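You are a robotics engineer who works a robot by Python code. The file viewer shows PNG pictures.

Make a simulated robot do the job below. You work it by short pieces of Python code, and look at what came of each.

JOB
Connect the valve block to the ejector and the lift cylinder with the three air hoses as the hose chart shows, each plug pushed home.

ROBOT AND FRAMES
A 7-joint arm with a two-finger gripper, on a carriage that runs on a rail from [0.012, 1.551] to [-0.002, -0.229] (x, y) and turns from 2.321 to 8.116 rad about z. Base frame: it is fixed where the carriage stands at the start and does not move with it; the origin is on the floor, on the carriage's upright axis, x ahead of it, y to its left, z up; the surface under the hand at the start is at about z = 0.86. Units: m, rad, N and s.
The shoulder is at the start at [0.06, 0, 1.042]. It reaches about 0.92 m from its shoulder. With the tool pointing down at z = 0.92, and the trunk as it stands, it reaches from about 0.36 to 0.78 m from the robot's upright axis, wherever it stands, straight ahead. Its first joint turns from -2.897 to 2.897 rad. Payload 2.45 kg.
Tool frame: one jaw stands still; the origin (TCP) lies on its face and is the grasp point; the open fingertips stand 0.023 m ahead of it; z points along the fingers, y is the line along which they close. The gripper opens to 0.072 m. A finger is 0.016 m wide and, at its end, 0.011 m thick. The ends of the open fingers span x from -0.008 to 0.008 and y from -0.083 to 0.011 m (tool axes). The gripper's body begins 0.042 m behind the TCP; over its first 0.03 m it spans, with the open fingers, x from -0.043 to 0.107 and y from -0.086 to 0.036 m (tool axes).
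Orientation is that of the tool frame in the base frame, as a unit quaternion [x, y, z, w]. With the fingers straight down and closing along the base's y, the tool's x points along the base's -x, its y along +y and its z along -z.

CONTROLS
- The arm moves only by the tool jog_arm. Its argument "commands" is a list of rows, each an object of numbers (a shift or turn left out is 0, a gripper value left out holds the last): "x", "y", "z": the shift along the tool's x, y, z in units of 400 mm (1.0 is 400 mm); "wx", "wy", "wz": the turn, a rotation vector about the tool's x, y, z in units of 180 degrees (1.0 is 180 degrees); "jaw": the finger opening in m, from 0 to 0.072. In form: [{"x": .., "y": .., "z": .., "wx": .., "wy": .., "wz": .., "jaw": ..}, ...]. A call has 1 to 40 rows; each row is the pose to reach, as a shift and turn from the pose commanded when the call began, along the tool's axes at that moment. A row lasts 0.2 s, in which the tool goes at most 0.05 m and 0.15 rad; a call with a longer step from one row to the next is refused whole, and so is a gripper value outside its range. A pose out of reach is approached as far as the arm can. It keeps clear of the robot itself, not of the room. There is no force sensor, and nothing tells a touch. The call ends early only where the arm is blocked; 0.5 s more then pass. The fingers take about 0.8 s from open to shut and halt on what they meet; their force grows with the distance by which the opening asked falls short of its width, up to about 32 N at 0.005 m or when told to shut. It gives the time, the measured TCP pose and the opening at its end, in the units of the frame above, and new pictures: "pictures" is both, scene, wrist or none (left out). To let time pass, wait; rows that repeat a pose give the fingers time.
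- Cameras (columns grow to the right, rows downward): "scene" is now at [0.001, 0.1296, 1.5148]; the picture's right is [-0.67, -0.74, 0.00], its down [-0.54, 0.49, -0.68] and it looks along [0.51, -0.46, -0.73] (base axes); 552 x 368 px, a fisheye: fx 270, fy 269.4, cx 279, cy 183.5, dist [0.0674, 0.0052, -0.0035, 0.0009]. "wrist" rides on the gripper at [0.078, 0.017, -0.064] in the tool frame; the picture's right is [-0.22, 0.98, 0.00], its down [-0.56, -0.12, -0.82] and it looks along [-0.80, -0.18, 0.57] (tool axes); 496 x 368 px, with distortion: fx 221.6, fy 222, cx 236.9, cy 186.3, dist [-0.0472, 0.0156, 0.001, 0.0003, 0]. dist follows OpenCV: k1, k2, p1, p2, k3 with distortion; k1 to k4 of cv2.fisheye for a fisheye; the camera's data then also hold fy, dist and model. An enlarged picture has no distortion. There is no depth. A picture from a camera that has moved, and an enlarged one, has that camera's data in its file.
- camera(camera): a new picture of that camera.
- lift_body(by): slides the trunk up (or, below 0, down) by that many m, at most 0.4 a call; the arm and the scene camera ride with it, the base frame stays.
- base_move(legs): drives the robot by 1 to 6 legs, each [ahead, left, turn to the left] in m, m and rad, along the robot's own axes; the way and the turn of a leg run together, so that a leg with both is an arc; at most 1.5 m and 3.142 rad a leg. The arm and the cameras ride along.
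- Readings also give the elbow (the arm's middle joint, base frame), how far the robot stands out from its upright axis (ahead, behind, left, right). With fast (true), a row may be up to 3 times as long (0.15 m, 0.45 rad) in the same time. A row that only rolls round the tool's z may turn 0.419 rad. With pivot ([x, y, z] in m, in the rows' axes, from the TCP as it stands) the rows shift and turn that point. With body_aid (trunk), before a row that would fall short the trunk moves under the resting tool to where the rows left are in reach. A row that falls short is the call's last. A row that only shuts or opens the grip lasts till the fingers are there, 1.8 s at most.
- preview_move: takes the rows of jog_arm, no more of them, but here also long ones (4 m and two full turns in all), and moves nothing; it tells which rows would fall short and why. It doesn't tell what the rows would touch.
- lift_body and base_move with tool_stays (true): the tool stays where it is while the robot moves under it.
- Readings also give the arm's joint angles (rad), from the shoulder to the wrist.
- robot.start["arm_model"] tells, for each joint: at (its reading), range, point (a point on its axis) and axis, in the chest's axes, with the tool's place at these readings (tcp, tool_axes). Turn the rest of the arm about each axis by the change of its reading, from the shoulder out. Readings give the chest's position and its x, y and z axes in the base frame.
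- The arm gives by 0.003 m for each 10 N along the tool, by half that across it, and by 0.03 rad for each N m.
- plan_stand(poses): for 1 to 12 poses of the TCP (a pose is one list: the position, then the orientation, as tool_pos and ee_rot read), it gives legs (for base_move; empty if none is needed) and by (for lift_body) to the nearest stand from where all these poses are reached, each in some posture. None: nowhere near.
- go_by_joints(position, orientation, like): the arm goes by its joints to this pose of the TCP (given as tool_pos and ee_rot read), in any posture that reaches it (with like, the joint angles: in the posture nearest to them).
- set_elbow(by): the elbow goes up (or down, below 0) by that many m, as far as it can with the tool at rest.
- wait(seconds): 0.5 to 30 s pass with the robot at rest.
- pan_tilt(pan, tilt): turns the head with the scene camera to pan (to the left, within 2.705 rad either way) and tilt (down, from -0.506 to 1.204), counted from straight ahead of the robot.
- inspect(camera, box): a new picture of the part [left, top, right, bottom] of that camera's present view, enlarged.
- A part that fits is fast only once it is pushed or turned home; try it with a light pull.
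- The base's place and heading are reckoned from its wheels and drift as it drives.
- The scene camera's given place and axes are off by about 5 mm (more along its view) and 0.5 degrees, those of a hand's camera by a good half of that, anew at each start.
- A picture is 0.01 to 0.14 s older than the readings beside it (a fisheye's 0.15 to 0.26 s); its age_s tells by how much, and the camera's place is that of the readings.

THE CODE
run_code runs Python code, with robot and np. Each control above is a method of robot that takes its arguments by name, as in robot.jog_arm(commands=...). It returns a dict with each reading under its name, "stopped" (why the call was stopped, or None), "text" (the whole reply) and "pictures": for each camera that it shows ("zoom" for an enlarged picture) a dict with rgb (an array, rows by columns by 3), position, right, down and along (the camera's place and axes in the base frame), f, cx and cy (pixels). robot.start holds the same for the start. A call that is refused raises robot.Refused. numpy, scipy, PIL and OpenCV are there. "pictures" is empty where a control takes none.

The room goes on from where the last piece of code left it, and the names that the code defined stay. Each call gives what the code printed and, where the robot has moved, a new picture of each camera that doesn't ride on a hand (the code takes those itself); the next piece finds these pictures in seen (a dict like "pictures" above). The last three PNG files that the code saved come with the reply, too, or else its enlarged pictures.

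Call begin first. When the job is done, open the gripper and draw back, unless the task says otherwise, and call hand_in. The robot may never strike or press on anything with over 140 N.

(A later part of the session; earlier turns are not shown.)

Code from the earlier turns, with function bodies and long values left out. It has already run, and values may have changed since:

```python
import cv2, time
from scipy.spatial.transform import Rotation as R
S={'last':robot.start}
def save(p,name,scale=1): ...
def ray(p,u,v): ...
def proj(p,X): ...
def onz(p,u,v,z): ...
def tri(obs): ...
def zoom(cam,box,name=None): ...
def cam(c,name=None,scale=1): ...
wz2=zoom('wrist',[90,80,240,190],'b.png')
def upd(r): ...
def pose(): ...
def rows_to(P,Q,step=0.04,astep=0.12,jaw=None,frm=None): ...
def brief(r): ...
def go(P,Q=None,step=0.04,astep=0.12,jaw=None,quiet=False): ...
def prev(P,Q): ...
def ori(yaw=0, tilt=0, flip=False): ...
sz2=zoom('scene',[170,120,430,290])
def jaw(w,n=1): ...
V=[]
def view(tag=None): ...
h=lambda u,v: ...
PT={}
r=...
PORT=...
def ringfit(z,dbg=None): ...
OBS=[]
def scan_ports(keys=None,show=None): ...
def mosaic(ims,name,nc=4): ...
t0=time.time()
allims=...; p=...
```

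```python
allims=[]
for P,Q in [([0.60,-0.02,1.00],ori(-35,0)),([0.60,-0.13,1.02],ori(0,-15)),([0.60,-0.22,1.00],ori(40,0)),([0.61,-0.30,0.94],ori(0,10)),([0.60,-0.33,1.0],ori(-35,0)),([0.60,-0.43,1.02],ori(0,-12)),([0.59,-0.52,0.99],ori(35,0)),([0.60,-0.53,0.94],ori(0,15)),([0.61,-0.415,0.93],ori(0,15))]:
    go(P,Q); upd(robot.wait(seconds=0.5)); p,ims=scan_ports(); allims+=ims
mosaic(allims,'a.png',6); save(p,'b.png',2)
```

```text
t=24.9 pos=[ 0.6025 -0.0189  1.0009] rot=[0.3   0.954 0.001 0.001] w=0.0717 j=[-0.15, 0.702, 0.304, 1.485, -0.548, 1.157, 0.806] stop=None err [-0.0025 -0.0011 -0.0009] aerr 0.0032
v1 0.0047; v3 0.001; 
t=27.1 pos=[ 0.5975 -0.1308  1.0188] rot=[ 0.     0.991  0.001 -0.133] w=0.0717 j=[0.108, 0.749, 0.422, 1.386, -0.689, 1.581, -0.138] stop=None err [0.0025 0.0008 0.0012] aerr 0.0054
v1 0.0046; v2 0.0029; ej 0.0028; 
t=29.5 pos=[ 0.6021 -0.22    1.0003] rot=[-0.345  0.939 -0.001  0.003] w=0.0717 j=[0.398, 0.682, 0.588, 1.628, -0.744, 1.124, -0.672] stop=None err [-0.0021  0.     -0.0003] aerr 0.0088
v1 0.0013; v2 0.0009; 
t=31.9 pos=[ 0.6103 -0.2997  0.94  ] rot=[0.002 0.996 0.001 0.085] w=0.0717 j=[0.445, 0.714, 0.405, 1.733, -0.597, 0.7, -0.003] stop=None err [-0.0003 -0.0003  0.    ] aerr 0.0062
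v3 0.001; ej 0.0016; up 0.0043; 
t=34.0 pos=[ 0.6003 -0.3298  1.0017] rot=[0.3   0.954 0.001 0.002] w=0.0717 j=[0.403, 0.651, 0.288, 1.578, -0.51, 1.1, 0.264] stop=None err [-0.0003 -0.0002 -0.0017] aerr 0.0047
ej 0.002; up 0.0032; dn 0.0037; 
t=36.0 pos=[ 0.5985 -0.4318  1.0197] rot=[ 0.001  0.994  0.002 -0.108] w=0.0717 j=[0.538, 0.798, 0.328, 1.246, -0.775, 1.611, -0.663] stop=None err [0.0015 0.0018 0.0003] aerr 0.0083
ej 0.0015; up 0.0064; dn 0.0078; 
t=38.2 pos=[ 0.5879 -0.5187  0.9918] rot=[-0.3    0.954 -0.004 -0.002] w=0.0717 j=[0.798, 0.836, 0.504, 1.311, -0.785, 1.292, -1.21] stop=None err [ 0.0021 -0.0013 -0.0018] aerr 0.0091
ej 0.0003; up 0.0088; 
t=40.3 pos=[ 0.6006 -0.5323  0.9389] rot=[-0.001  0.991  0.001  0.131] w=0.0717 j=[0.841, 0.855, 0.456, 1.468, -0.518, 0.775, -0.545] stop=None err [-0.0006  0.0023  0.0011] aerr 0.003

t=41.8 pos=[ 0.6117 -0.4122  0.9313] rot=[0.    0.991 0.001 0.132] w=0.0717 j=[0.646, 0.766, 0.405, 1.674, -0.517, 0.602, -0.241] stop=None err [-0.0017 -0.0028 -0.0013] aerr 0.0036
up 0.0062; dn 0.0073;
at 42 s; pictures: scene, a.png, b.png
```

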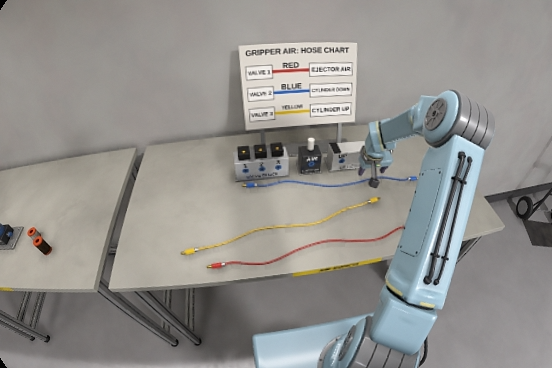

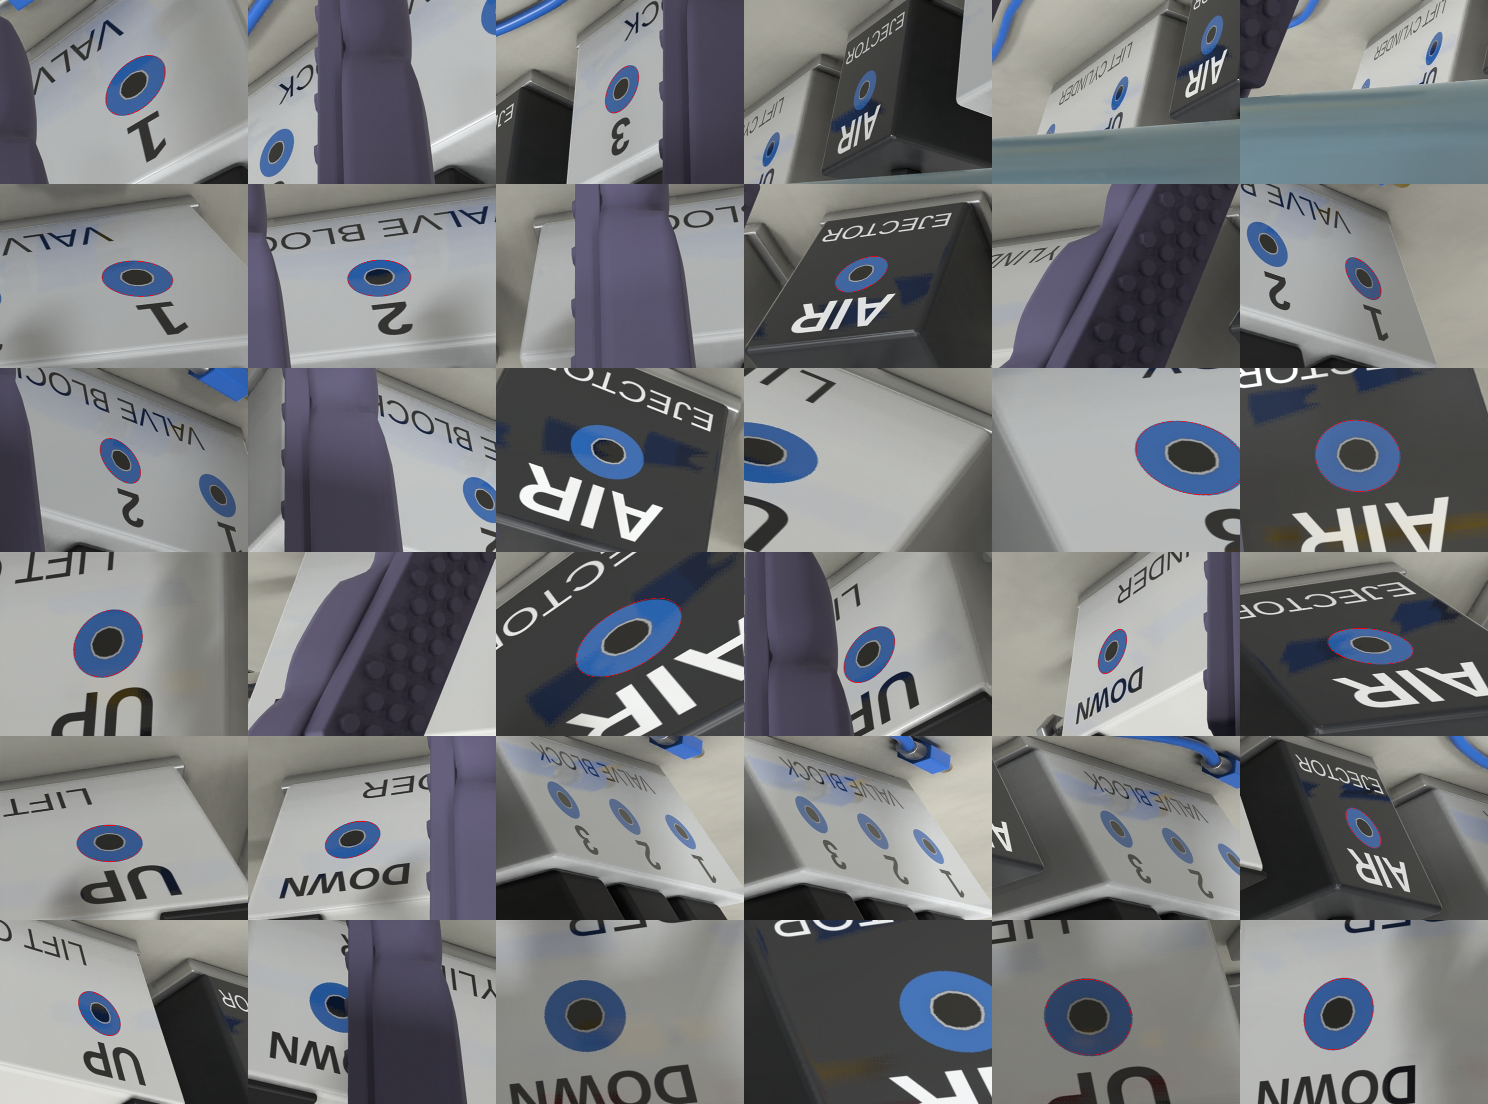

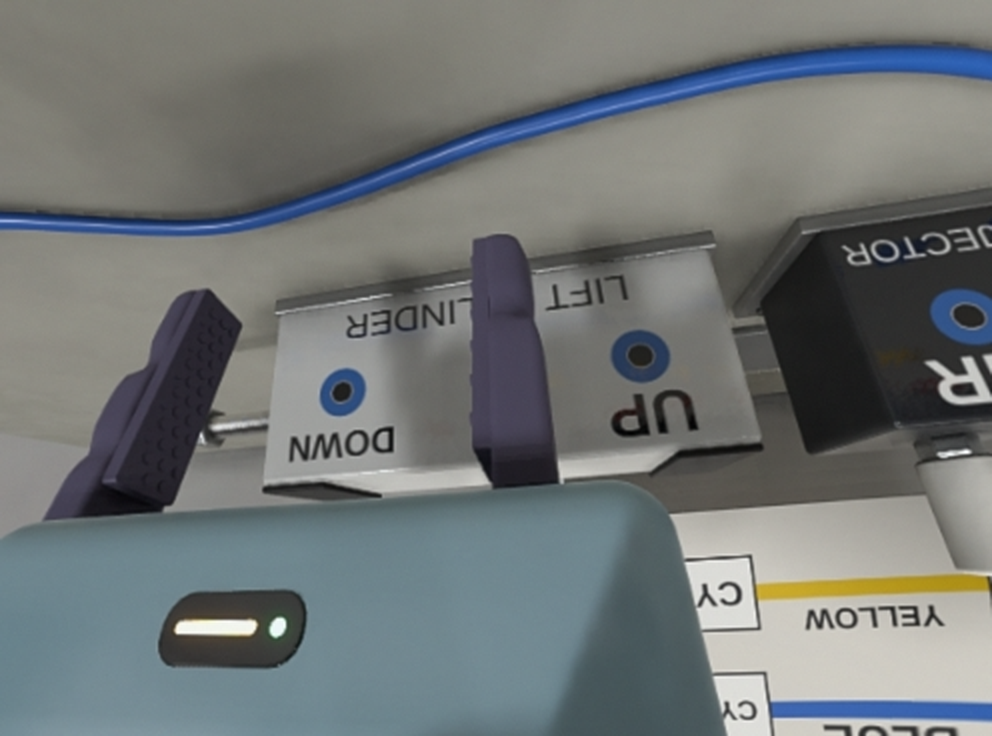

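```python
from scipy.optimize import least_squares
keys=list(PORT)
def camR(p):
    M=np.stack([p['right'],p['down'],p['along']],1); U,_,Vt=np.linalg.svd(M); return U@Vt
def BA(OBS,sp=0.0006,sr=0.002,verbose=True):
    vis=sorted({o['vi'] for o in OBS}); vidx={v:i for i,v in enumerate(vis)}
    blk={'v1':0,'v2':0,'v3':0,'ej':1,'up':2,'dn':2}
    for o in OBS:
        z=o['z'];c=o['c'][::max(1,len(o['c'])//24)]
        o['n']=np.c_[(c[:,0]-z['cx'])/z['f'],(c[:,1]-z['cy'])/z['f'],np.ones(len(c))]
        o['R']=camR(z)
    def unpack(x): return x[:6],x[6:24].reshape(6,3),x[24],x[25:28],x[28:].reshape(-1,6)
    def f(x,split=False):
        he,P,rad,yaw,dv=unpack(x); res=[]
        Rh=R.from_rotvec(he[3:]).as_matrix()
        for o in OBS:
            d=dv[vidx[o['vi']]]
            Rc=R.from_rotvec(d[3:]).as_matrix()@o['R']@Rh
            pc=o['z']['position']+o['R']@he[:3]+d[:3]
            D=o['n']@Rc.T; X=P[keys.index(o['k'])]; a=yaw[blk[o['k']]]; n=np.array([np.cos(a),np.sin(a),0])
            t=((X-pc)@n)/(D@n); Y=pc+D*t[:,None]
            res.append((np.linalg.norm(Y-X,axis=1)-rad)/0.0003)
        if split: return res
        return np.concatenate(res+[he[:3]/0.003,he[3:]/0.005,(dv[:,:3]/sp).ravel(),(dv[:,3:]/sr).ravel()])
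    x0=np.r_[np.zeros(6),np.array([PORT[k] for k in keys]).ravel(),0.011,0,0,0,np.zeros(6*len(vis))]
    s=least_squares(f,x0,x_scale=0.001,loss='soft_l1')
    he,P,rad,yaw,dv=unpack(s.x)
    cov=np.linalg.inv(s.jac.T@s.jac);sd=np.sqrt(np.diag(cov))
    if verbose:
        print('he',he,'sd',sd[:6]);print(P,sd[6:24].reshape(6,3).mean(0));print('rad',rad,'yaw',np.degrees(yaw),np.degrees(sd[25:28]))
        print('dv',dv*1000); print([round(float(np.sqrt(np.mean(r**2))*0.3),2) for r in f(s.x,True)])
    return he,P,rad,yaw,dv
he,Pp,rad,byaw,dv=BA(OBS)
for p in V[4:]:
    print(p['tq'].inv().apply(p['position']-p['tp']), (p['tq'].inv()*R.from_matrix(camR(p))).as_rotvec())
```

```text
he [ 0.0003  0.0011  0.003   0.0026  0.0055 -0.0031] sd [0.0008 0.0011 0.001  0.002  0.0019 0.0017]
[[ 0.6895 -0.0277  0.912 ]
 [ 0.689  -0.083   0.9119]
 [ 0.6886 -0.1382  0.9119]
 [ 0.6871 -0.2532  0.912 ]
 [ 0.6868 -0.3631  0.9115]
 [ 0.6859 -0.4835  0.9115]] [0.0007 0.0008 0.0013]
rad 0.010367927474638671 yaw [-0.761  -0.428   0.2675] [0.2339 0.247  0.2188]
dv [[-0.2062 -0.104   0.0444 -0.3941 -0.288  -1.2737]
 [ 0.8493  0.3877 -0.3318 -0.5261  0.201   1.2564]
 [-0.4967  0.5757  0.3363  1.6649 -0.5164  1.3818]
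 [ 0.125  -0.3678  0.0047 -0.3326 -0.2035 -0.449 ]
 [-0.1619 -0.0668  0.4078 -1.6654  0.5183 -3.7268]
 [ 0.3281 -1.2788 -0.9874  1.0238  0.1135 -1.2066]
 [-0.0092  0.1684  0.7061  1.3369  0.9792  0.4494]
 [ 1.402   0.6713 -0.1595  1.143  -0.7293  2.0999]
 [ 0.132  -0.1342 -0.931  -3.0722  1.2737 -0.5103]
 [-0.8606 -0.4423  0.1508 -3.3573  1.4992  0.4919]
 [ 0.0731 -0.287   0.5788 -0.3594  0.1918  0.9137]
 [-0.583   0.5907 -0.2592  1.1893  0.649   0.9334]]
[0.19, 0.09, 0.05, 0.05, 0.06, 0.07, 0.16, 0.06, 0.07, 0.17, 0.06, 0.07, 0.07, 0.07, 0.09, 0.24, 0.12, 0.1, 0.13, 0.26, 0.1, 0.25, 0.06, 0.08, 0.24, 0.08, 0.27, 0.19, 0.15, 0.08, 0.12, 0.19, 0.06, 0.07]
[ 0.0782  0.0166 -0.0657] [-0.6843 -0.8492  1.6332]
[ 0.0789  0.0176 -0.0642] [-0.6801 -0.8528  1.6371]
[ 0.0771  0.0158 -0.0642] [-0.6796 -0.8518  1.6341]
[ 0.0772  0.0181 -0.0658] [-0.6835 -0.8464  1.6357]
[ 0.0779  0.0163 -0.064 ] [-0.6812 -0.8482  1.6316]
[ 0.0779  0.0184 -0.0654] [-0.6879 -0.8503  1.6315]
[ 0.0778  0.0174 -0.0636] [-0.6834 -0.8496  1.6374]
[ 0.079   0.0162 -0.0644] [-0.6816 -0.8506  1.6368]
[ 0.0784  0.0173 -0.0642] [-0.6795 -0.851   1.6368]
[ 0.0773  0.018  -0.0653] [-0.6852 -0.851   1.635 ]
[ 0.0777  0.0161 -0.0645] [-0.6826 -0.8528  1.6347]
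[ 0.0769  0.0182 -0.0641] [-0.6818 -0.8506  1.635 ]
[ 0.0776  0.0152 -0.063 ] [-0.682  -0.8531  1.6346]
at 42 s; pictures: none, as the robot has not moved
```

```python
for k,X in zip(keys,Pp): PORT[k]=X.copy()
HE=he.copy()
def fix(p):
    q=dict(p); Rc=camR(p); q['position']=np.array(p['position'])+Rc@HE[:3]; Rc=Rc@R.from_rotvec(HE[3:]).as_matrix()
    q['right'],q['down'],q['along']=Rc.T; return q
NF=np.array([np.cos(np.radians(-0.45)),np.sin(np.radians(-0.45)),0])
def onplane(p,u,v,X,n):
    o,d=ray(p,u,v); return o+d*((X-o)@n)/(d@n)
f7=fix(V[7]);f2=fix(V[2]);f1=fix(V[1]);fl=fix(V[-1]);f3=fix(V[3])
print('valve top edge',onplane(f7,*h(284,415),PORT['v2'],NF),onplane(f7,*h(641,372),PORT['v2'],NF))
print('valve bottom',onplane(f7,*h(289,280),PORT['v2'],NF),onplane(f7,*h(616,224),PORT['v2'],NF))
print('solenoid1 front top left corner',tri([(f7,*h(614,445)),(f2,*h(876,514)),(f1,*h(958,440))]))
print('solenoid3 front top right corner',tri([(f7,*h(319,467)),(f1,*h(685,465))]))
print('dot1',tri([(f7,*h(574,454)),(f2,*h(826,534)),(f1,*h(918,457))]))
print('cyl top edge',onplane(fl,*h(264,487),PORT['up'],NF),onplane(fl,*h(760,444),PORT['up'],NF))
print('ej top edge',onplane(f3,*h(683,466),PORT['ej'],NF),onplane(f3,*h(838,452),PORT['ej'],NF))
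print('muffler',tri([(f3,*h(777,580)),(fix(wz2),379,266),(sz2,517/1.8,257/1.8)]))
print('plate corner',tri([(f7,*h(621,211)),(f2,*h(819,311)),(f1,*h(895,288))]))
print('btip',tri([(f7,*h(583,194)),(f1,*h(891,269)),(f2,*h(804,289))]))
print('bback',tri([(f7,*h(470,208)),(f1,*h(812,274)),(f2,*h(704,296))]))
print('ytip',tri([(f1,*h(140,224)),(f3,*h(208,135))]))
for n,uv in dict(bl=(310,416),br=(897,391),yl=(90,652),yr=(741,468),rl=(187,701),rr=(892,564),edge1=(0,788),edge2=(920,655)).items():
    print(n,onz(sz2,uv[0]/1.8,uv[1]/1.8,0.868))
```

```text
valve top edge [ 0.6883 -0.1709  0.9471] [0.6897 0.0061 0.9464]
valve bottom [ 0.6883 -0.1719  0.8695] [0.6897 0.0075 0.8697]
solenoid1 front top left corner (array([ 0.6986, -0.01  ,  0.9747]), [0.002, 0.0009, 0.0018])
solenoid3 front top right corner (array([ 0.7041, -0.16  ,  0.9725]), [0.0011, 0.0011])
dot1 (array([ 0.7096, -0.0275,  0.978 ]), [0.0001, 0.0006, 0.0007])
cyl top edge [ 0.6856 -0.5171  0.9486] [ 0.687  -0.3312  0.9486]
ej top edge [ 0.6868 -0.2885  0.948 ] [ 0.6874 -0.2208  0.9478]
muffler (array([ 0.7149, -0.253 ,  0.9925]), [0.0028, 0.0038, 0.0062])
plate corner (array([0.6958, 0.0127, 0.8586]), [0.0003, 0.0011, 0.0009])
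btip (array([ 0.6657, -0.0088,  0.8666]), [0.0003, 0.0005, 0.0008])
bback (array([ 0.6585, -0.0602,  0.8682]), [0.0001, 0.0004, 0.0006])
ytip (array([ 0.5315, -0.4558,  0.8693]), [0.0012, 0.0012])
bl [ 0.6471 -0.0398  0.868 ]
br [ 0.5921 -0.624   0.868 ]
yl [0.418 0.151 0.868]
yr [ 0.5198 -0.4287  0.868 ]
rl [0.3651 0.0755 0.868 ]
rr [ 0.3993 -0.5118  0.868 ]
edge1 [0.3192 0.2045 0.868 ]
edge2 [ 0.3167 -0.4895  0.868 ]
at 42 s; pictures: none, as the robot has not moved
```

```python
for uv in [(281,416),(330,415),(380,410),(430,402),(500,408),(590,418),(680,402),(755,388),(830,395),(876,392),(921,391)]:
    print(uv,onz(sz2,uv[0]/1.8,uv[1]/1.8,0.866))
# commanded-pose tracking
S['C']=(np.array([0.611,-0.4135,0.9307]),R.from_quat(S['last']['ee_rot']))
def go(P,Q=None,step=0.04,astep=0.12,jaw=None,quiet=False,settle=True):
    P=np.array(P,float)
    if Q is None: Q=S['C'][1]
    rows=rows_to(P,Q,step,astep,jaw,frm=S['C'])
    if len(rows)>39:
        p,q=S['C']; Qm=q*R.from_rotvec((q.inv()*Q).as_rotvec()/2)
        r=go((p+P)/2,Qm,step,astep,jaw,True,False)
        if r['stopped']: return r
        return go(P,Q,step,astep,jaw,quiet,settle)
    if settle: rows.append(rows[-1])
    r=upd(robot.jog_arm(commands=rows))
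    p,q=pose(); S['C']=(P,Q)
    e=P-p; ea=(Q*q.inv()).as_rotvec()
    ERR.append((e,ea))
    if not quiet or r['stopped']: print(brief(r),'err',np.round(e*1000,1),'aerr',np.round(ea*1000,1))
    if r['stopped'] or np.linalg.norm(e)>0.008:
        print(r['text']); 
        if r['stopped']: S['C']=(p,q)
    return r
ERR=[]
go([0.58,-0.50,0.98],ori(-20,10))
prev([0.59,-0.62,0.94],ori(-100,18))
```

```text
(281, 416) [ 0.6533 -0.0118  0.866 ]
(330, 415) [ 0.6474 -0.0593  0.866 ]
(380, 410) [ 0.6467 -0.1086  0.866 ]
(430, 402) [ 0.6501 -0.1592  0.866 ]
(500, 408) [ 0.6313 -0.2261  0.866 ]
(590, 418) [ 0.6046 -0.31    0.866 ]
(680, 402) [ 0.6122 -0.4047  0.866 ]
(755, 388) [ 0.6196 -0.4866  0.866 ]
(830, 395) [ 0.5987 -0.5566  0.866 ]
(876, 392) [ 0.5957 -0.6043  0.866 ]
(921, 391) [ 0.5901 -0.6497  0.866 ]
t=43.7 pos=[ 0.5806 -0.4989  0.9811] rot=[ 0.176  0.981 -0.015  0.085] w=0.0717 j=[0.702, 0.709, 0.3, 1.55, -0.48, 0.871, -0.19] stop=None err [-0.6 -1.1 -1.1] aerr [-1.1 -1.5  5.9]
every row is in reach
at 44 s; pictures: scene
```

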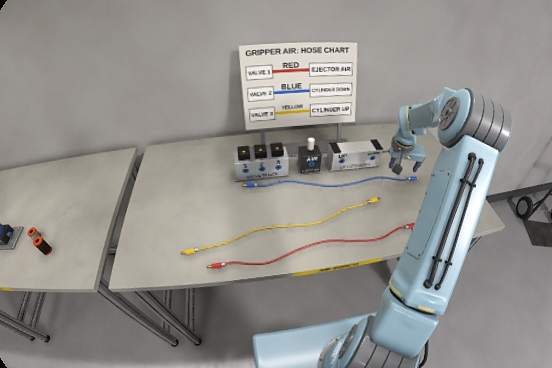

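```python
def zat(X,size=0.04,name=None,camn='wrist',p=None):
    # enlarged picture round the 3D point X, half-width size (m)
    if p is None: p=cam(camn)
    X=np.array(X,float)
    u,v=proj(fix(p) if camn=='wrist' else p,X)[0]
    dist=np.linalg.norm(X-p['position'])
    H,W=p['rgb'].shape[:2]
    hw=max(W/12 if camn=='wrist' else 31,size*p['f']/dist); hw=min(hw,150); hh=hw*0.74 if camn=='wrist' else hw
    cu=np.clip(u,hw,W-hw);cv_=np.clip(v,hh,H-hh)
    z=zoom(camn,[cu-hw,cv_-hh,cu+hw,cv_+hh])
    if camn=='wrist': z=fix(z)
    z['tp'],z['tq']=pose(); z['C']=S['C']
    if name: save(z,name,2)
    return z
X0=np.array([0.603,-0.627,0.868])
go([0.585,-0.585,0.93],ori(0,-10))
za=zat(X0,0.045,'a.png')
go([0.58,-0.60,0.97],ori(-50,10))
go([0.60,-0.60,0.925],ori(-97,18))
zb=zat(X0,0.045,'b.png'); cam('wrist','c.png',2);
```

```text
t=45.2 pos=[ 0.5859 -0.586   0.9305] rot=[ 0.003  0.996  0.    -0.088] w=0.0717 j=[0.693, 1.037, 0.239, 1.009, -0.752, 1.518, -0.876] stop=None err [-0.9  1.  -0.5] aerr [ 0.5 -1.7  6. ]
t=47.4 pos=[ 0.5799 -0.5996  0.9705] rot=[ 0.423  0.902 -0.037  0.077] w=0.0717 j=[0.707, 0.836, 0.145, 1.293, -0.469, 1.004, 0.108] stop=None err [ 0.1 -0.4 -0.5] aerr [-1.6 -3.5  4.5]
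t=49.3 pos=[ 0.6007 -0.6003  0.9255] rot=[ 0.742  0.651 -0.12   0.102] w=0.0717 j=[0.442, 0.963, -0.202, 1.203, -0.435, 1.012, 0.979] stop=None err [-0.7  0.3 -0.5] aerr [ 1.6 -5.1  9.1]
at 49 s; pictures: scene, a.png, b.png, c.png
```

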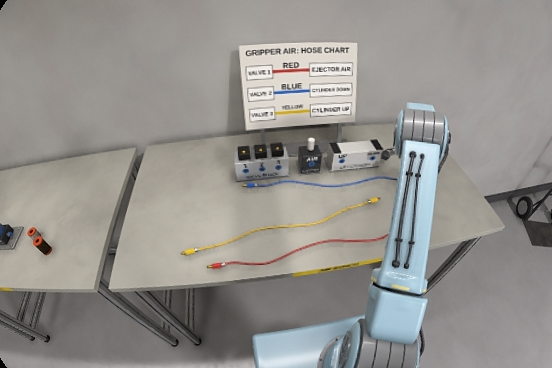

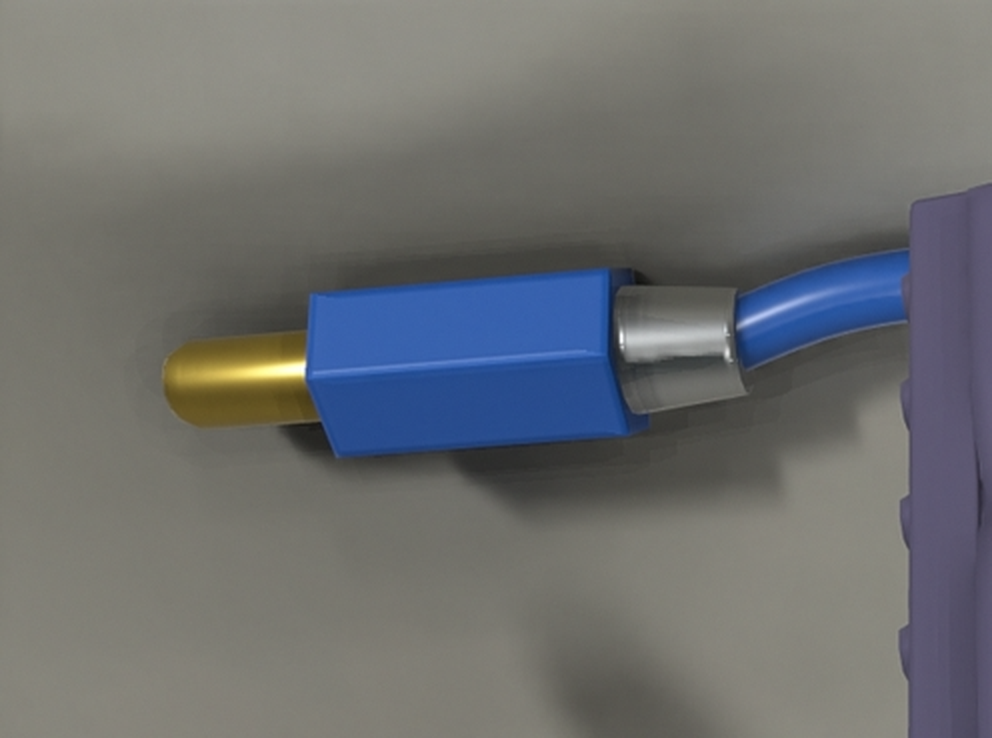

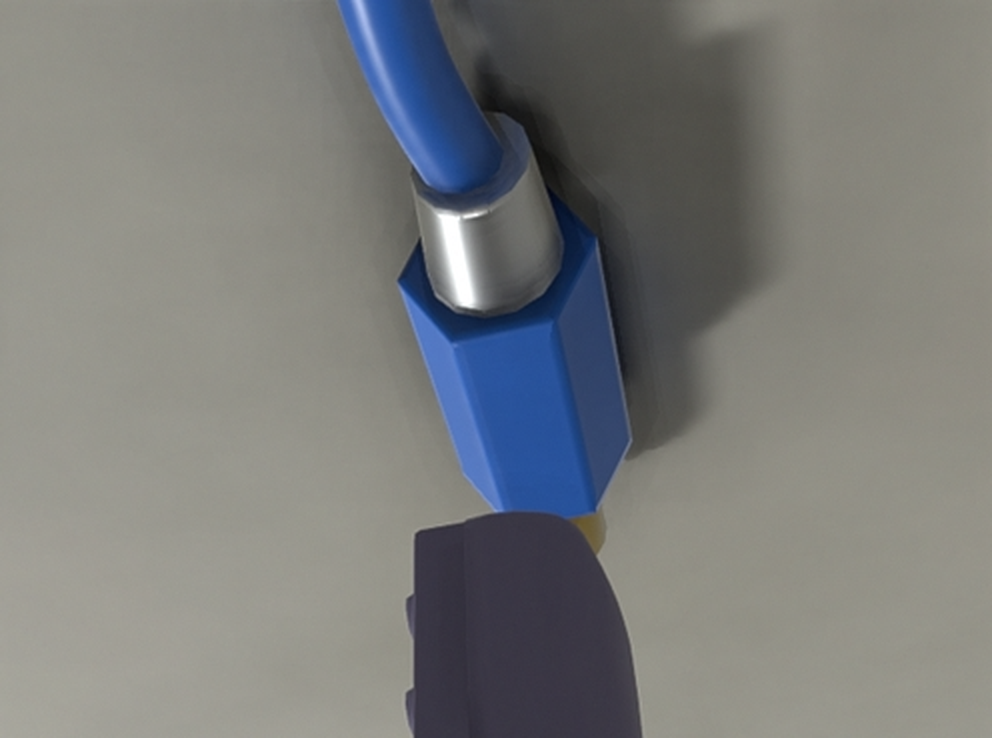

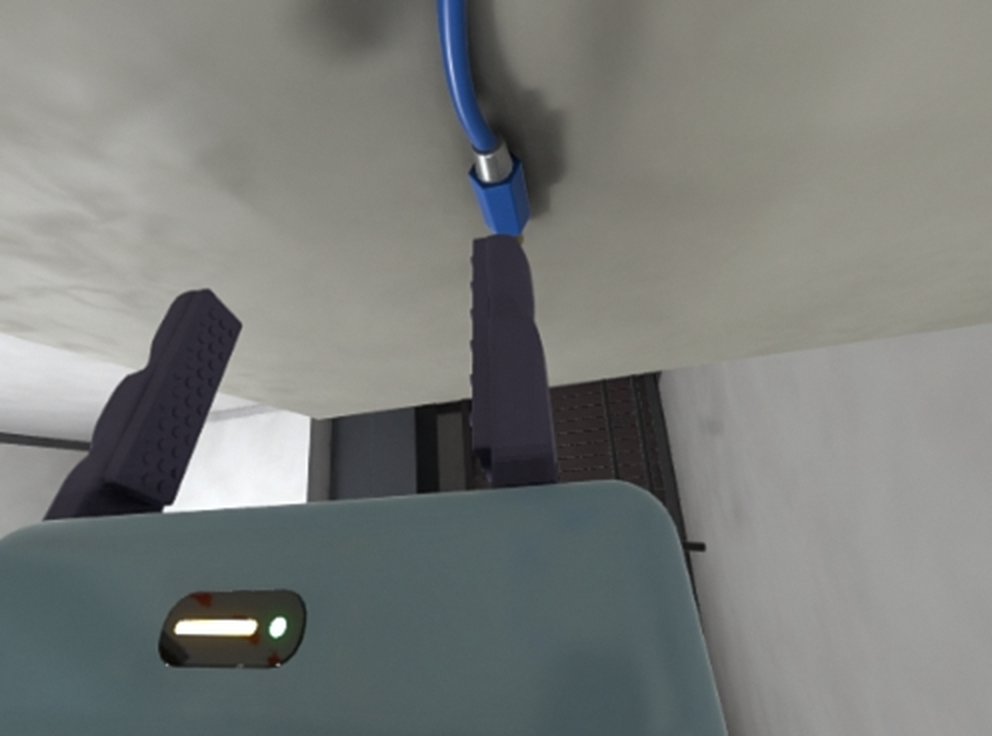

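```python
# plug frame: x toward the tip, z up, y left; origin = centre of hex body. vertex k at angle 60k deg from +y toward +z
def hexv(end,k,Rh,Lb): 
    a=np.radians(60*k); return np.array([end*Lb/2,Rh*np.cos(a),Rh*np.sin(a)])
# plug points to -y, so its left (+y) is base +x (far side)
obs=[(za,-1,4,633,268),(za,-1,3,608,270),(za,-1,2,610,351),(za,-1,1,625,434),(za,-1,0,648,428),(za,1,3,311,293),(za,1,2,307,377),(za,1,1,337,457),
(zb,-1,3,398,281),(zb,-1,2,455,342),(zb,-1,1,555,320),(zb,-1,0,597,238),(zb,-1,5,554,190),(zb,1,3,466,476),(zb,1,2,500,512),(zb,1,1,595,512),(zb,1,0,631,440)]
def f(x):
    Q=R.from_euler('ZYX',x[3:6]); res=[]
    for z,e,k,u,v in obs:
        X=x[:3]+Q.apply(hexv(e,k,x[6],x[7]))+(x[8:11] if z is za else -x[8:11])
        res+=list(proj(z,X)[0]-np.array(h(u,v)))
    return np.r_[res,x[8:11]/0.0006]
s=least_squares(f,np.r_[X0,-1.7,0,0,0.009,0.028,0,0,0],x_scale=0.001)
print(s.x,np.degrees(s.x[3:6]),np.round(s.fun,1))
x=s.x;Q=R.from_euler('ZYX',x[3:6]);c=x[:3]+x[8:11]
def onaxis(z,u,v,c,Q):
    o,d=ray(z,*h(u,v)); a=Q.apply([1,0,0]); n=np.cross(a,d); 
    t=np.linalg.lstsq(np.c_[a,-d],o-c,rcond=None)[0]
    return t[0],(o-c)@n/np.linalg.norm(n)
for uv in [(162,378),(250,336),(250,425),(190,343),(195,427),(736,288),(745,394),(625,286),(640,413),(760,291),(775,356)]: print(uv,np.array(onaxis(za,*uv,c,Q)))
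```

```text
[ 0.6039 -0.6314  0.8638 -1.685  -0.0141  0.0313  0.0081  0.0259 -0.0006  0.0016  0.0009] [-96.5423  -0.8073   1.792 ] [-1.6  1.3  0.3 -1.1 -1.6  0.7  0.9  0.2 -0.7  0.7  1.6 -0.5  0.4 -0.6  0.3 -0.6  2.8 -1.2 -0.3 -1.1 -0.7  1.   0.8  1.9 -4.7 -3.8 -0.9 -3.4  4.2
  6.4 -1.1 -0.2 -0.2  1.  -1.   2.7  1.4]
(162, 378) [ 0.0296 -0.0008]
(250, 336) [ 0.0209 -0.0039]
(250, 425) [0.0222 0.0039]
(190, 343) [ 0.0265 -0.0037]
(195, 427) [0.0273 0.0037]
(736, 288) [-0.023  -0.0046]
(745, 394) [-0.0229  0.0044]
(625, 286) [-0.0133 -0.0055]
(640, 413) [-0.0134  0.0054]
(760, 291) [-0.0251 -0.0042]
(775, 356) [-0.0259  0.0014]
at 49 s; pictures: none, as the robot has not moved
```

```python
# mean mount of the camera in the tool frame
cp=np.mean([p['tq'].inv().apply(p['position']-p['tp']) for p in V],0)
cR=R.from_matrix(np.array([(p['tq'].inv()*R.from_matrix(camR(p))).as_matrix() for p in V])).mean()
print(cp,cR.as_matrix())
CP=cp+cR.apply(HE[:3]); CR=cR*R.from_rotvec(HE[3:])
print(CP)
def toolcam(z):
    q=dict(z); q['position']=CP.copy(); q['right'],q['down'],q['along']=CR.as_matrix().T; return q
def draw(z,pts,col=(255,0,0),scale=2,im=None,lines=None):
    if im is None: im=cv2.resize(z['rgb'],None,fx=scale,fy=scale,interpolation=cv2.INTER_CUBIC)
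    uv=(proj(z,pts)+.5)*scale-.5
    if lines is None:
        for u,v in uv: cv2.drawMarker(im,(int(round(u)),int(round(v))),col,cv2.MARKER_CROSS,10,1)
    else:
        for i,j in lines: cv2.line(im,tuple(np.round(uv[i]*16).astype(int).tolist()),tuple(np.round(uv[j]*16).astype(int).tolist()),col,1,cv2.LINE_AA,4)
    return im
go([0.60,-0.60,0.96],ori(-97,10))
zf=zoom('wrist',[200,100,300,174]); zm=zoom('wrist',[50,125,150,199])
w=S['last']['gripper_width']
save(draw(toolcam(zf),[[.008,0,.023],[-.008,0,.023],[.008,.011,.023],[0,0,0]]),'a.png')
save(draw(toolcam(zm),[[.008,-w,.023],[-.008,-w,.023],[.008,-w-.011,.023]]),'b.png')
jaw(0.0)
zc=zoom('wrist',[185,100,285,174]);w=S['last']['gripper_width']
save(draw(toolcam(zc),[[.008,0,.023],[-.008,0,.023],[.008,.011,.023],[0,0,0],[.008,-w-.011,.023]]),'c.png')
```

```text
[ 0.0777  0.0171 -0.0647] [[-0.2176 -0.5601 -0.7993]
 [ 0.976  -0.1251 -0.1781]
 [-0.0002 -0.8189  0.5739]]
[ 0.0747  0.0167 -0.0639]
t=50.4 pos=[ 0.6009 -0.5996  0.9607] rot=[ 0.748  0.659 -0.066  0.055] w=0.0717 j=[0.518, 0.935, -0.126, 1.112, -0.396, 1.203, 0.81] stop=None err [-0.9 -0.4 -0.7] aerr [-3.2 -4.3  4.6]
t=51.3 pos=[ 0.6009 -0.5995  0.9605] rot=[ 0.748  0.659 -0.066  0.055] w=0.0 j=[0.518, 0.937, -0.126, 1.112, -0.396, 1.203, 0.81] stop=None
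at 51 s; pictures: scene, a.png, b.png, c.png
```

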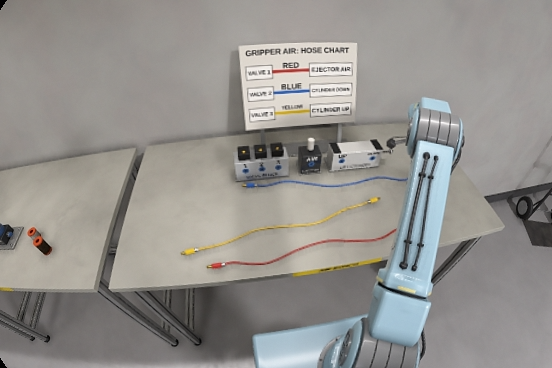

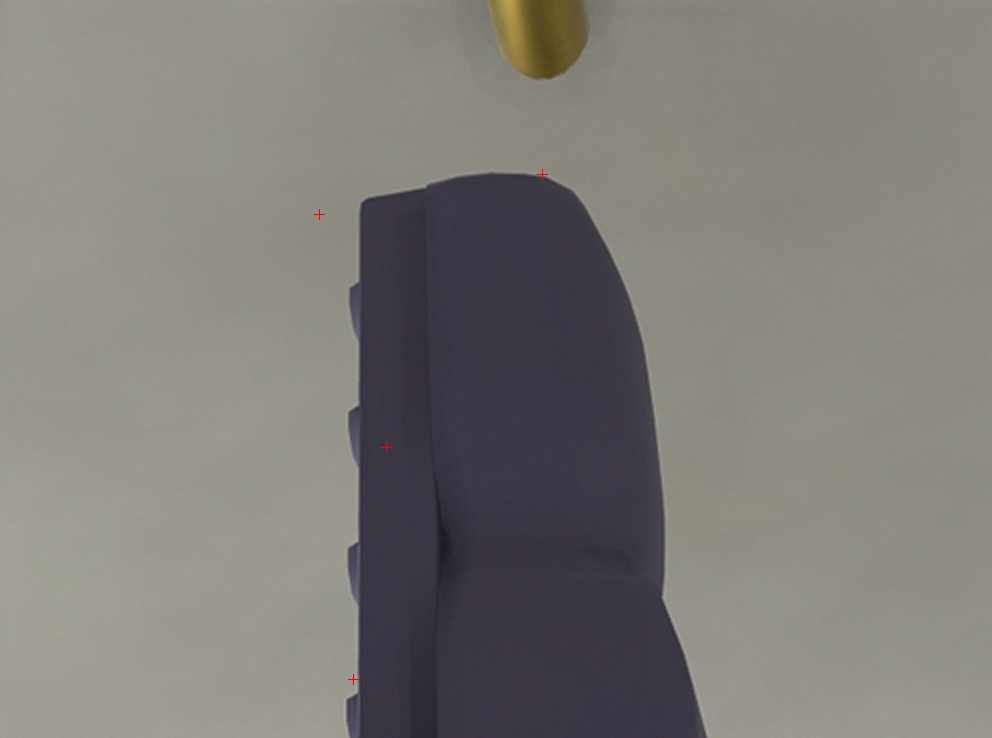

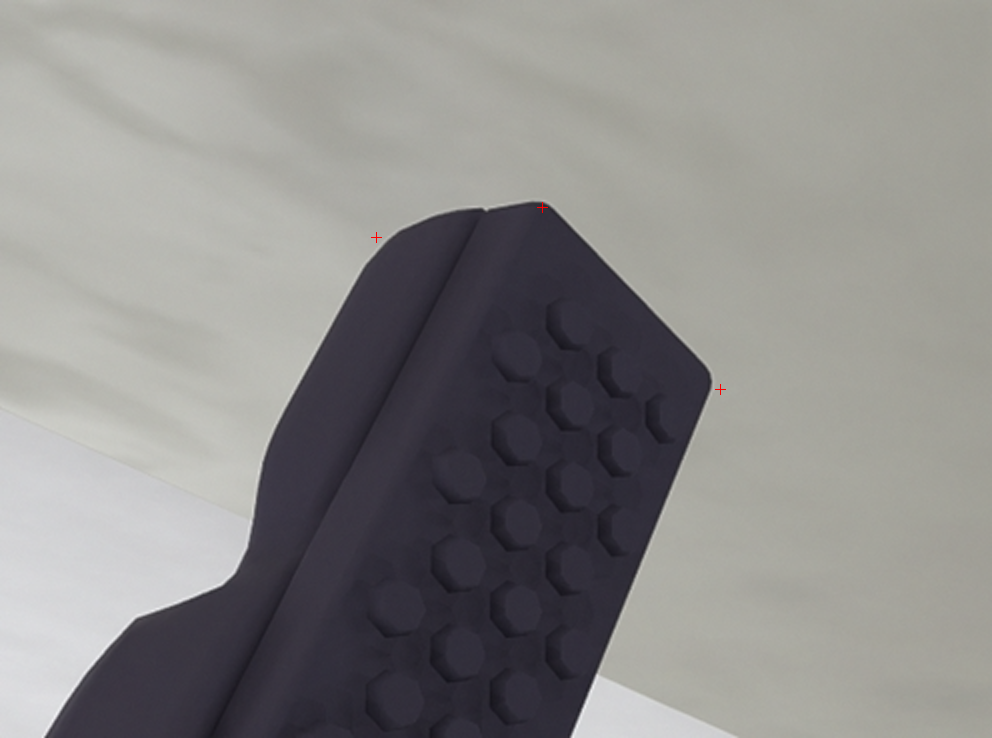

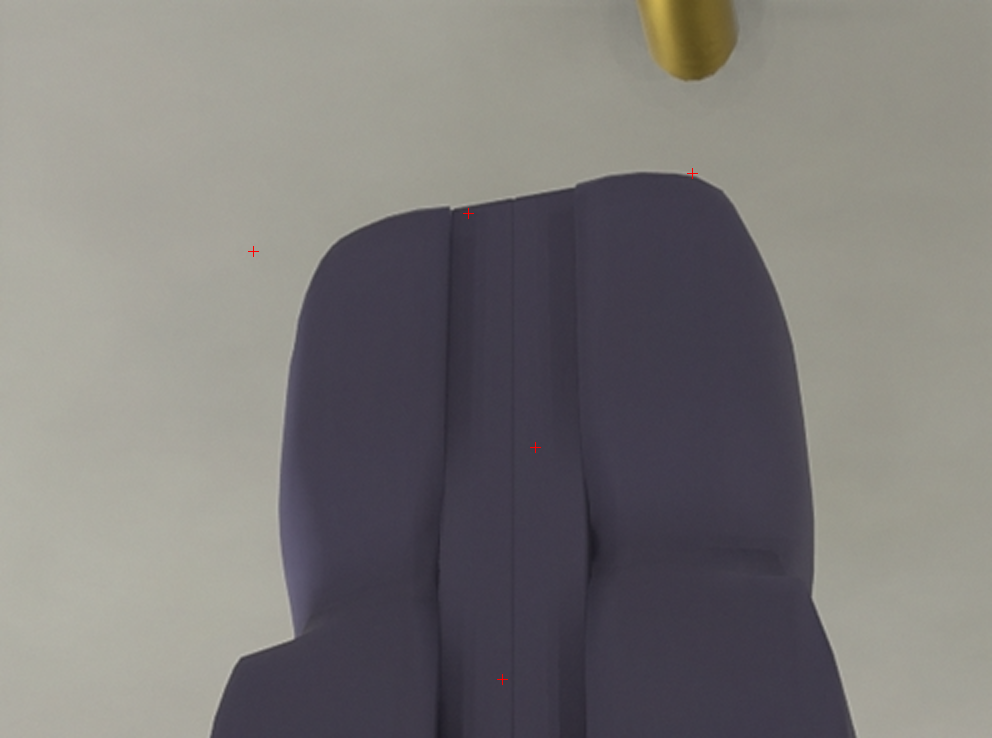

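```python
FZ=[(zm,0.0717)]
for w,n in [(0.045,'a.png'),(0.02,'b.png')]:
    jaw(w,2); ww=S['last']['gripper_width']
    u,v=proj(toolcam(V[0]),[0,-w,0.018])[0]
    z=zoom('wrist',[u-42,v-31,u+42,v+31]); FZ.append((z,ww))
    save(draw(toolcam(z),[[.008,-w,.023],[-.008,-w,.023],[.008,-w-.011,.023]]),n)
```

```text
t=52.3 pos=[ 0.6009 -0.5995  0.9605] rot=[ 0.748  0.659 -0.066  0.055] w=0.045 j=[0.518, 0.937, -0.126, 1.112, -0.396, 1.203, 0.81] stop=None
t=53.3 pos=[ 0.6009 -0.5995  0.9605] rot=[ 0.748  0.659 -0.066  0.055] w=0.0197 j=[0.518, 0.937, -0.126, 1.112, -0.396, 1.203, 0.81] stop=None
at 53 s; pictures: scene, a.png, b.png
```

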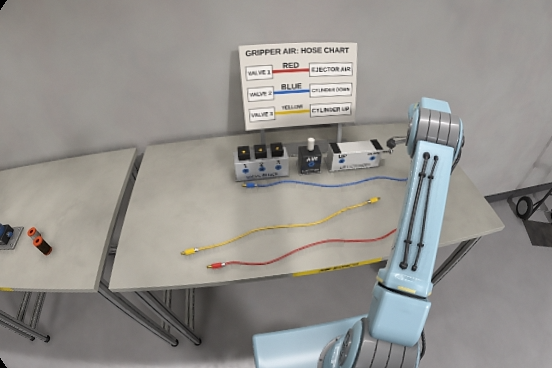

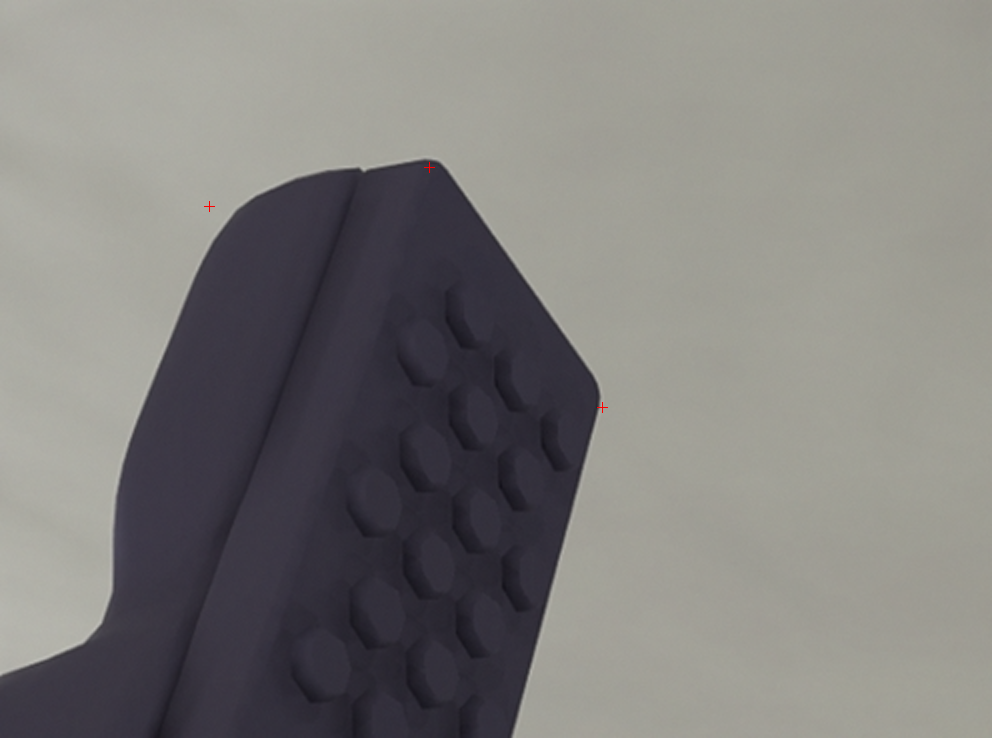

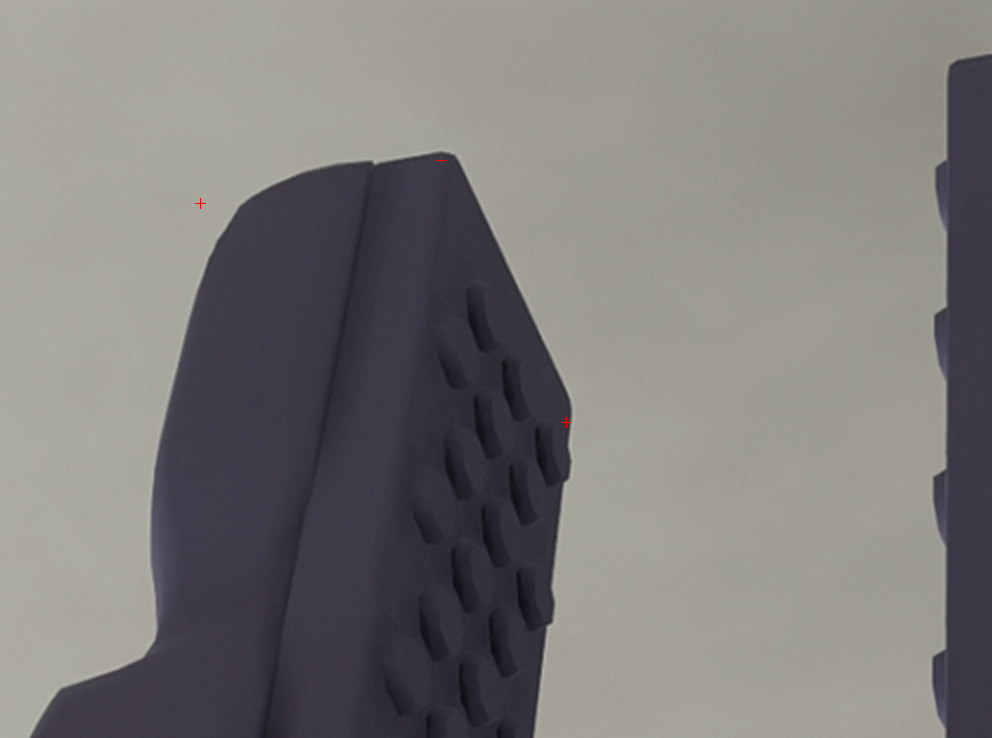

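```python
FO=[('n',FZ[0][0],-1,0.0717,486,210),('n',FZ[1][0],-1,0.045,364,172),('n',FZ[2][0],-1,0.0199,375,165),('n',zf,1,0,427,187),
    ('c',FZ[0][0],-1,0.0717,548,201),('c',FZ[1][0],-1,0.045,440,158),('c',FZ[2][0],-1,0.0199,454,151),('c',zf,1,0,360,199),('c',FZ[2][0],1,0,948,61),
    ('f',FZ[0][0],-1,0.0717,715,378),('f',FZ[1][0],-1,0.045,603,391),('f',FZ[2][0],-1,0.0199,573,406)]
HE0=HE.copy()
def unfix(z):
    q=dict(z); Rc=camR(z)@R.from_rotvec(HE0[3:]).as_matrix().T; q['position']=z['position']-Rc@HE0[:3]; q['right'],q['down'],q['along']=Rc.T; return q
za0,zb0=unfix(za),unfix(zb)
def withpose(z,pc,Rc):
    q=dict(z);q['position']=pc;q['right'],q['down'],q['along']=Rc.T;return q
def BA2(sp=0.0007,sr=0.002):
    vis=sorted({o['vi'] for o in OBS}); vidx={v:i for i,v in enumerate(vis)}; nv=len(vis)+2
    def unpack(x): return x[:6],x[6:24].reshape(6,3),x[24],x[25],x[26:34],x[34:41],x[41:].reshape(-1,6)
    def f(x,split=False):
        he,P,rad,a,pl,fg,dv=unpack(x); res=[]
        Rh=R.from_rotvec(he[3:]).as_matrix(); n=np.array([np.cos(a),np.sin(a),0])
        dR=R.from_rotvec(dv[:,3:]).as_matrix()
        for o in OBS:
            i=vidx[o['vi']]
            Rc=dR[i]@o['R']@Rh; pc=o['z']['position']+o['R']@he[:3]+dv[i,:3]
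            D=o['n']@Rc.T; X=P[keys.index(o['k'])]
            t=((X-pc)@n)/(D@n); Y=pc+D*t[:,None]
            res.append((np.linalg.norm(Y-X,axis=1)-rad)/0.0003)
        Q=R.from_euler('ZYX',pl[3:6]); rp=[]
        for z,e,k,u,v in obs:
            i=nv-2 if z is za else nv-1; z0=za0 if z is za else zb0; R0=camR(z0)
            zz=withpose(z0,z0['position']+R0@he[:3]+dv[i,:3],dR[i]@R0@Rh)
            rp+=list((proj(zz,pl[:3]+Q.apply(hexv(e,k,pl[6],pl[7])))[0]-np.array(h(u,v)))/1.5)
        rf=[]
        for t,z,sd,w,u,v in FO:
            zz=withpose(z,cp+cR.apply(he[:3]),cR.as_matrix()@Rh)
            xx,aa={'n':(fg[0],fg[1]),'c':(fg[2],fg[3]),'f':(fg[4],fg[3])}[t]
            rf+=list((proj(zz,[xx,aa if sd>0 else -w-aa,0.023+(fg[5] if t=='n' else fg[6])])[0]-np.array(h(u,v)))/1.5)
        pri=np.r_[(fg[2]+fg[4])/0.0002,(fg[0]-0.007)/0.002,fg[5]/0.0005,fg[6]/0.0005,pl[4]/0.01,pl[5]/0.02,((P-P[0])@n)[1:]/0.0005,(P[1:,2]-P[0,2])/0.0005]
        if split: return res,np.array(rp),np.array(rf)
        return np.concatenate(res+[rp,rf,pri,he[:3]/0.003,he[3:]/0.005,(dv[:,:3]/sp).ravel(),(dv[:,3:]/sr).ravel()])
    x0=np.r_[HE0,np.array([PORT[k] for k in keys]).ravel(),0.0104,-0.008,s.x[:8],0.008,0.004,0.008,0.001,-0.008,0,0,np.zeros(6*nv)]
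    so=least_squares(f,x0,x_scale=0.001,loss='soft_l1',max_nfev=40)
    he,P,rad,a,pl,fg,dv=unpack(so.x)
    sd=np.sqrt(np.diag(np.linalg.inv(so.jac.T@so.jac)))
    print('he',he,'sd',sd[:6]);print(P);print('rad',rad,'yaw',np.degrees(a),'plug',pl,np.degrees(pl[3:6]),sd[26:34],'fg',fg*1000)
    print('dv',np.round(dv*1000,1)); r_=f(so.x,True); print(np.round(r_[1],1),np.round(r_[2],1))
    return he,P,rad,a,pl,fg,dv
he,Pp,rad,fa,pl,fg,dv=BA2()
print(cp+cR.apply(he[:3]))
```

```text
he [-0.001   0.0015  0.0038  0.0028  0.0061 -0.0039] sd [0.0002 0.0004 0.0004 0.0019 0.0015 0.0011]
[[ 0.6897 -0.029   0.9118]
 [ 0.6893 -0.0842  0.9118]
 [ 0.689  -0.1394  0.9118]
 [ 0.6878 -0.2544  0.9118]
 [ 0.6874 -0.3644  0.9116]
 [ 0.6865 -0.4848  0.9116]]
rad 0.010356184260619579 yaw -0.3908389011275564 plug [ 0.6034 -0.6309  0.8652 -1.6798 -0.0031  0.0071  0.008   0.026 ] [-96.248   -0.1789   0.4072] [0.0006 0.001  0.0013 0.0065 0.0076 0.0121 0.0001 0.0003] fg [ 8.0158  4.121   7.6918  0.7413 -7.6743 -0.2354  0.1652]
dv [[-0.2 -0.   0.1 -0.6 -0.4 -1.6]
 [ 0.6  0.5 -0.4 -0.8  0.2  1.3]
 [-0.6  0.9  0.2  1.3 -0.1  0.8]
 [ 0.1 -0.4 -0.3 -0.5  0.2 -0.1]
 [ 0.1 -0.2  0.4 -1.2  0.  -1.9]
 [ 0.3 -1.2 -0.9  0.4  0.2 -0.5]
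 [-0.3 -0.2  0.8  0.7  2.2  1.4]
 [ 1.2  0.8 -0.1  0.7 -0.8  2.1]
 [ 0.8  0.1 -0.7 -3.1  0.6 -0.7]
 [-0.9 -0.3  0.4 -3.7  0.8  0. ]
 [-0.  -0.4  0.5 -0.2  0.4  1. ]
 [-0.6  0.7 -0.2  1.1  0.4  0.4]
 [ 0.  -0.2 -0.1  0.   0.  -0.2]
 [-0.   0.2  0.1  0.   0.1  0.1]]
[-0.8  0.4  0.3 -0.4 -1.   1.1  0.8  0.1 -0.  -0.3  0.5 -0.1 -0.1  0.   0.  -0.7  1.  -0.1 -0.2 -0.1 -0.2  0.4  0.2  0.3 -4.4 -3.3 -0.6 -1.2  3.5
  5.1  0.   0.   0.1  0.4] [ 0.8  0.1 -0.5 -0.2 -0.1 -0.2  0.   0.4 -0.3 -0.3 -0.9  0.1 -0.  -0.1 -0.1  0.4  0.2  0.6  1.2 -0.3  0.1  0.1  0.2 -0.4]
[ 0.074   0.0153 -0.0637]
at 53 s; pictures: none, as the robot has not moved
```

```python
HE=he.copy(); CP=cp+cR.apply(HE[:3]); CR=cR*R.from_rotvec(HE[3:])
for k,X in zip(keys,Pp): PORT[k]=X.copy()
NF=np.array([np.cos(fa),np.sin(fa),0]); RAD=rad; FYAW=np.degrees(fa)
RH,LB,LS,RS=0.008,0.026,0.0165,0.004
ZP=0.8652
def relax(g=0.4):
    # pull the estimate of the commanded pose toward the reading (free air only)
    P,Q=S['C'];p,q=pose()
    S['C']=(P+g*(p-P),R.from_rotvec(g*(q*Q.inv()).as_rotvec())*Q)
def gof(P,Q=None,g=0.4,**k):
    r=go(P,Q,**k); relax(g); return r
def plugwire(c,Q):
    pts=[hexv(e,k,RH,LB) for e in (-1,1) for k in range(6)]
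    L=[(k,(k+1)%6) for k in range(6)]+[(6+k,6+(k+1)%6) for k in range(6)]+[(k,k+6) for k in range(6)]
    n=len(pts)
    for j,(xx,rr) in enumerate([(LB/2+LS-0.003,RS),(LB/2+LS-0.0002,0.0018),(-LB/2-0.010,0.0045)]):
        pts+=[np.array([xx,rr*np.cos(a),rr*np.sin(a)]) for a in np.linspace(0,2*np.pi,16,endpoint=False)]
        L+=[(n+16*j+k,n+16*j+(k+1)%16) for k in range(16)]
    return c+Q.apply(np.array(pts)),L
def overlay(z,c,Q,name=None,im=None,col=(255,255,255)):
    pts,L=plugwire(c,Q); im=draw(z,pts,col,lines=L,im=im)
    if name: save(im,name)
    return im
TILT=16
def grasp_pose(c,yaw,tilt=TILT,gap=0.002,clear=0.001,dx=0):
    Q=ori(yaw,tilt); t=np.radians(tilt)
    zg=0.023-(0.007-clear-0.008*abs(np.sin(t)))/np.cos(t)
    a=np.array([np.cos(np.radians(yaw)),np.sin(np.radians(yaw)),0])
    return c+dx*a-Q.apply([0,-RH-gap,zg]),Q
c=pl[:3].copy();yaw=np.degrees(pl[3]);Qp=R.from_euler('z',yaw,degrees=True)
P,Q=grasp_pose(c,yaw)
jaw(0.03)
gof(P+[0,0,0.04],Q,g=0.6);gof(P+[0,0,0.02],Q);gof(P+[0,0,0.012],Q,g=0.3)
z=zat(c,0.03); overlay(z,c,Qp,'a.png'); save(z,'b.png',2)
```

```text
t=53.9 pos=[ 0.6009 -0.5995  0.9605] rot=[ 0.748  0.659 -0.066  0.055] w=0.0295 j=[0.518, 0.937, -0.126, 1.112, -0.396, 1.203, 0.81] stop=None
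t=55.1 pos=[ 0.6147 -0.6269  0.9234] rot=[ 0.738  0.66  -0.103  0.092] w=0.0295 j=[0.501, 1.038, -0.173, 1.033, -0.422, 1.117, 0.862] stop=None err [-0.8  0.1  0.1] aerr [-2.1  0.1  2.4]
t=55.7 pos=[ 0.6127 -0.6277  0.9036] rot=[ 0.739  0.66  -0.103  0.092] w=0.0295 j=[0.503, 1.061, -0.173, 1.044, -0.412, 1.075, 0.881] stop=None err [ 1.2  0.9 -0.1] aerr [-2.3  0.3  3.8]
t=56.4 pos=[ 0.6145 -0.6262  0.8954] rot=[ 0.738  0.66  -0.103  0.092] w=0.0295 j=[0.499, 1.072, -0.173, 1.051, -0.407, 1.058, 0.892] stop=None err [-0.6 -0.6  0.1] aerr [-2.1  0.1  2.4]
at 56 s; pictures: scene, a.png, b.png
```

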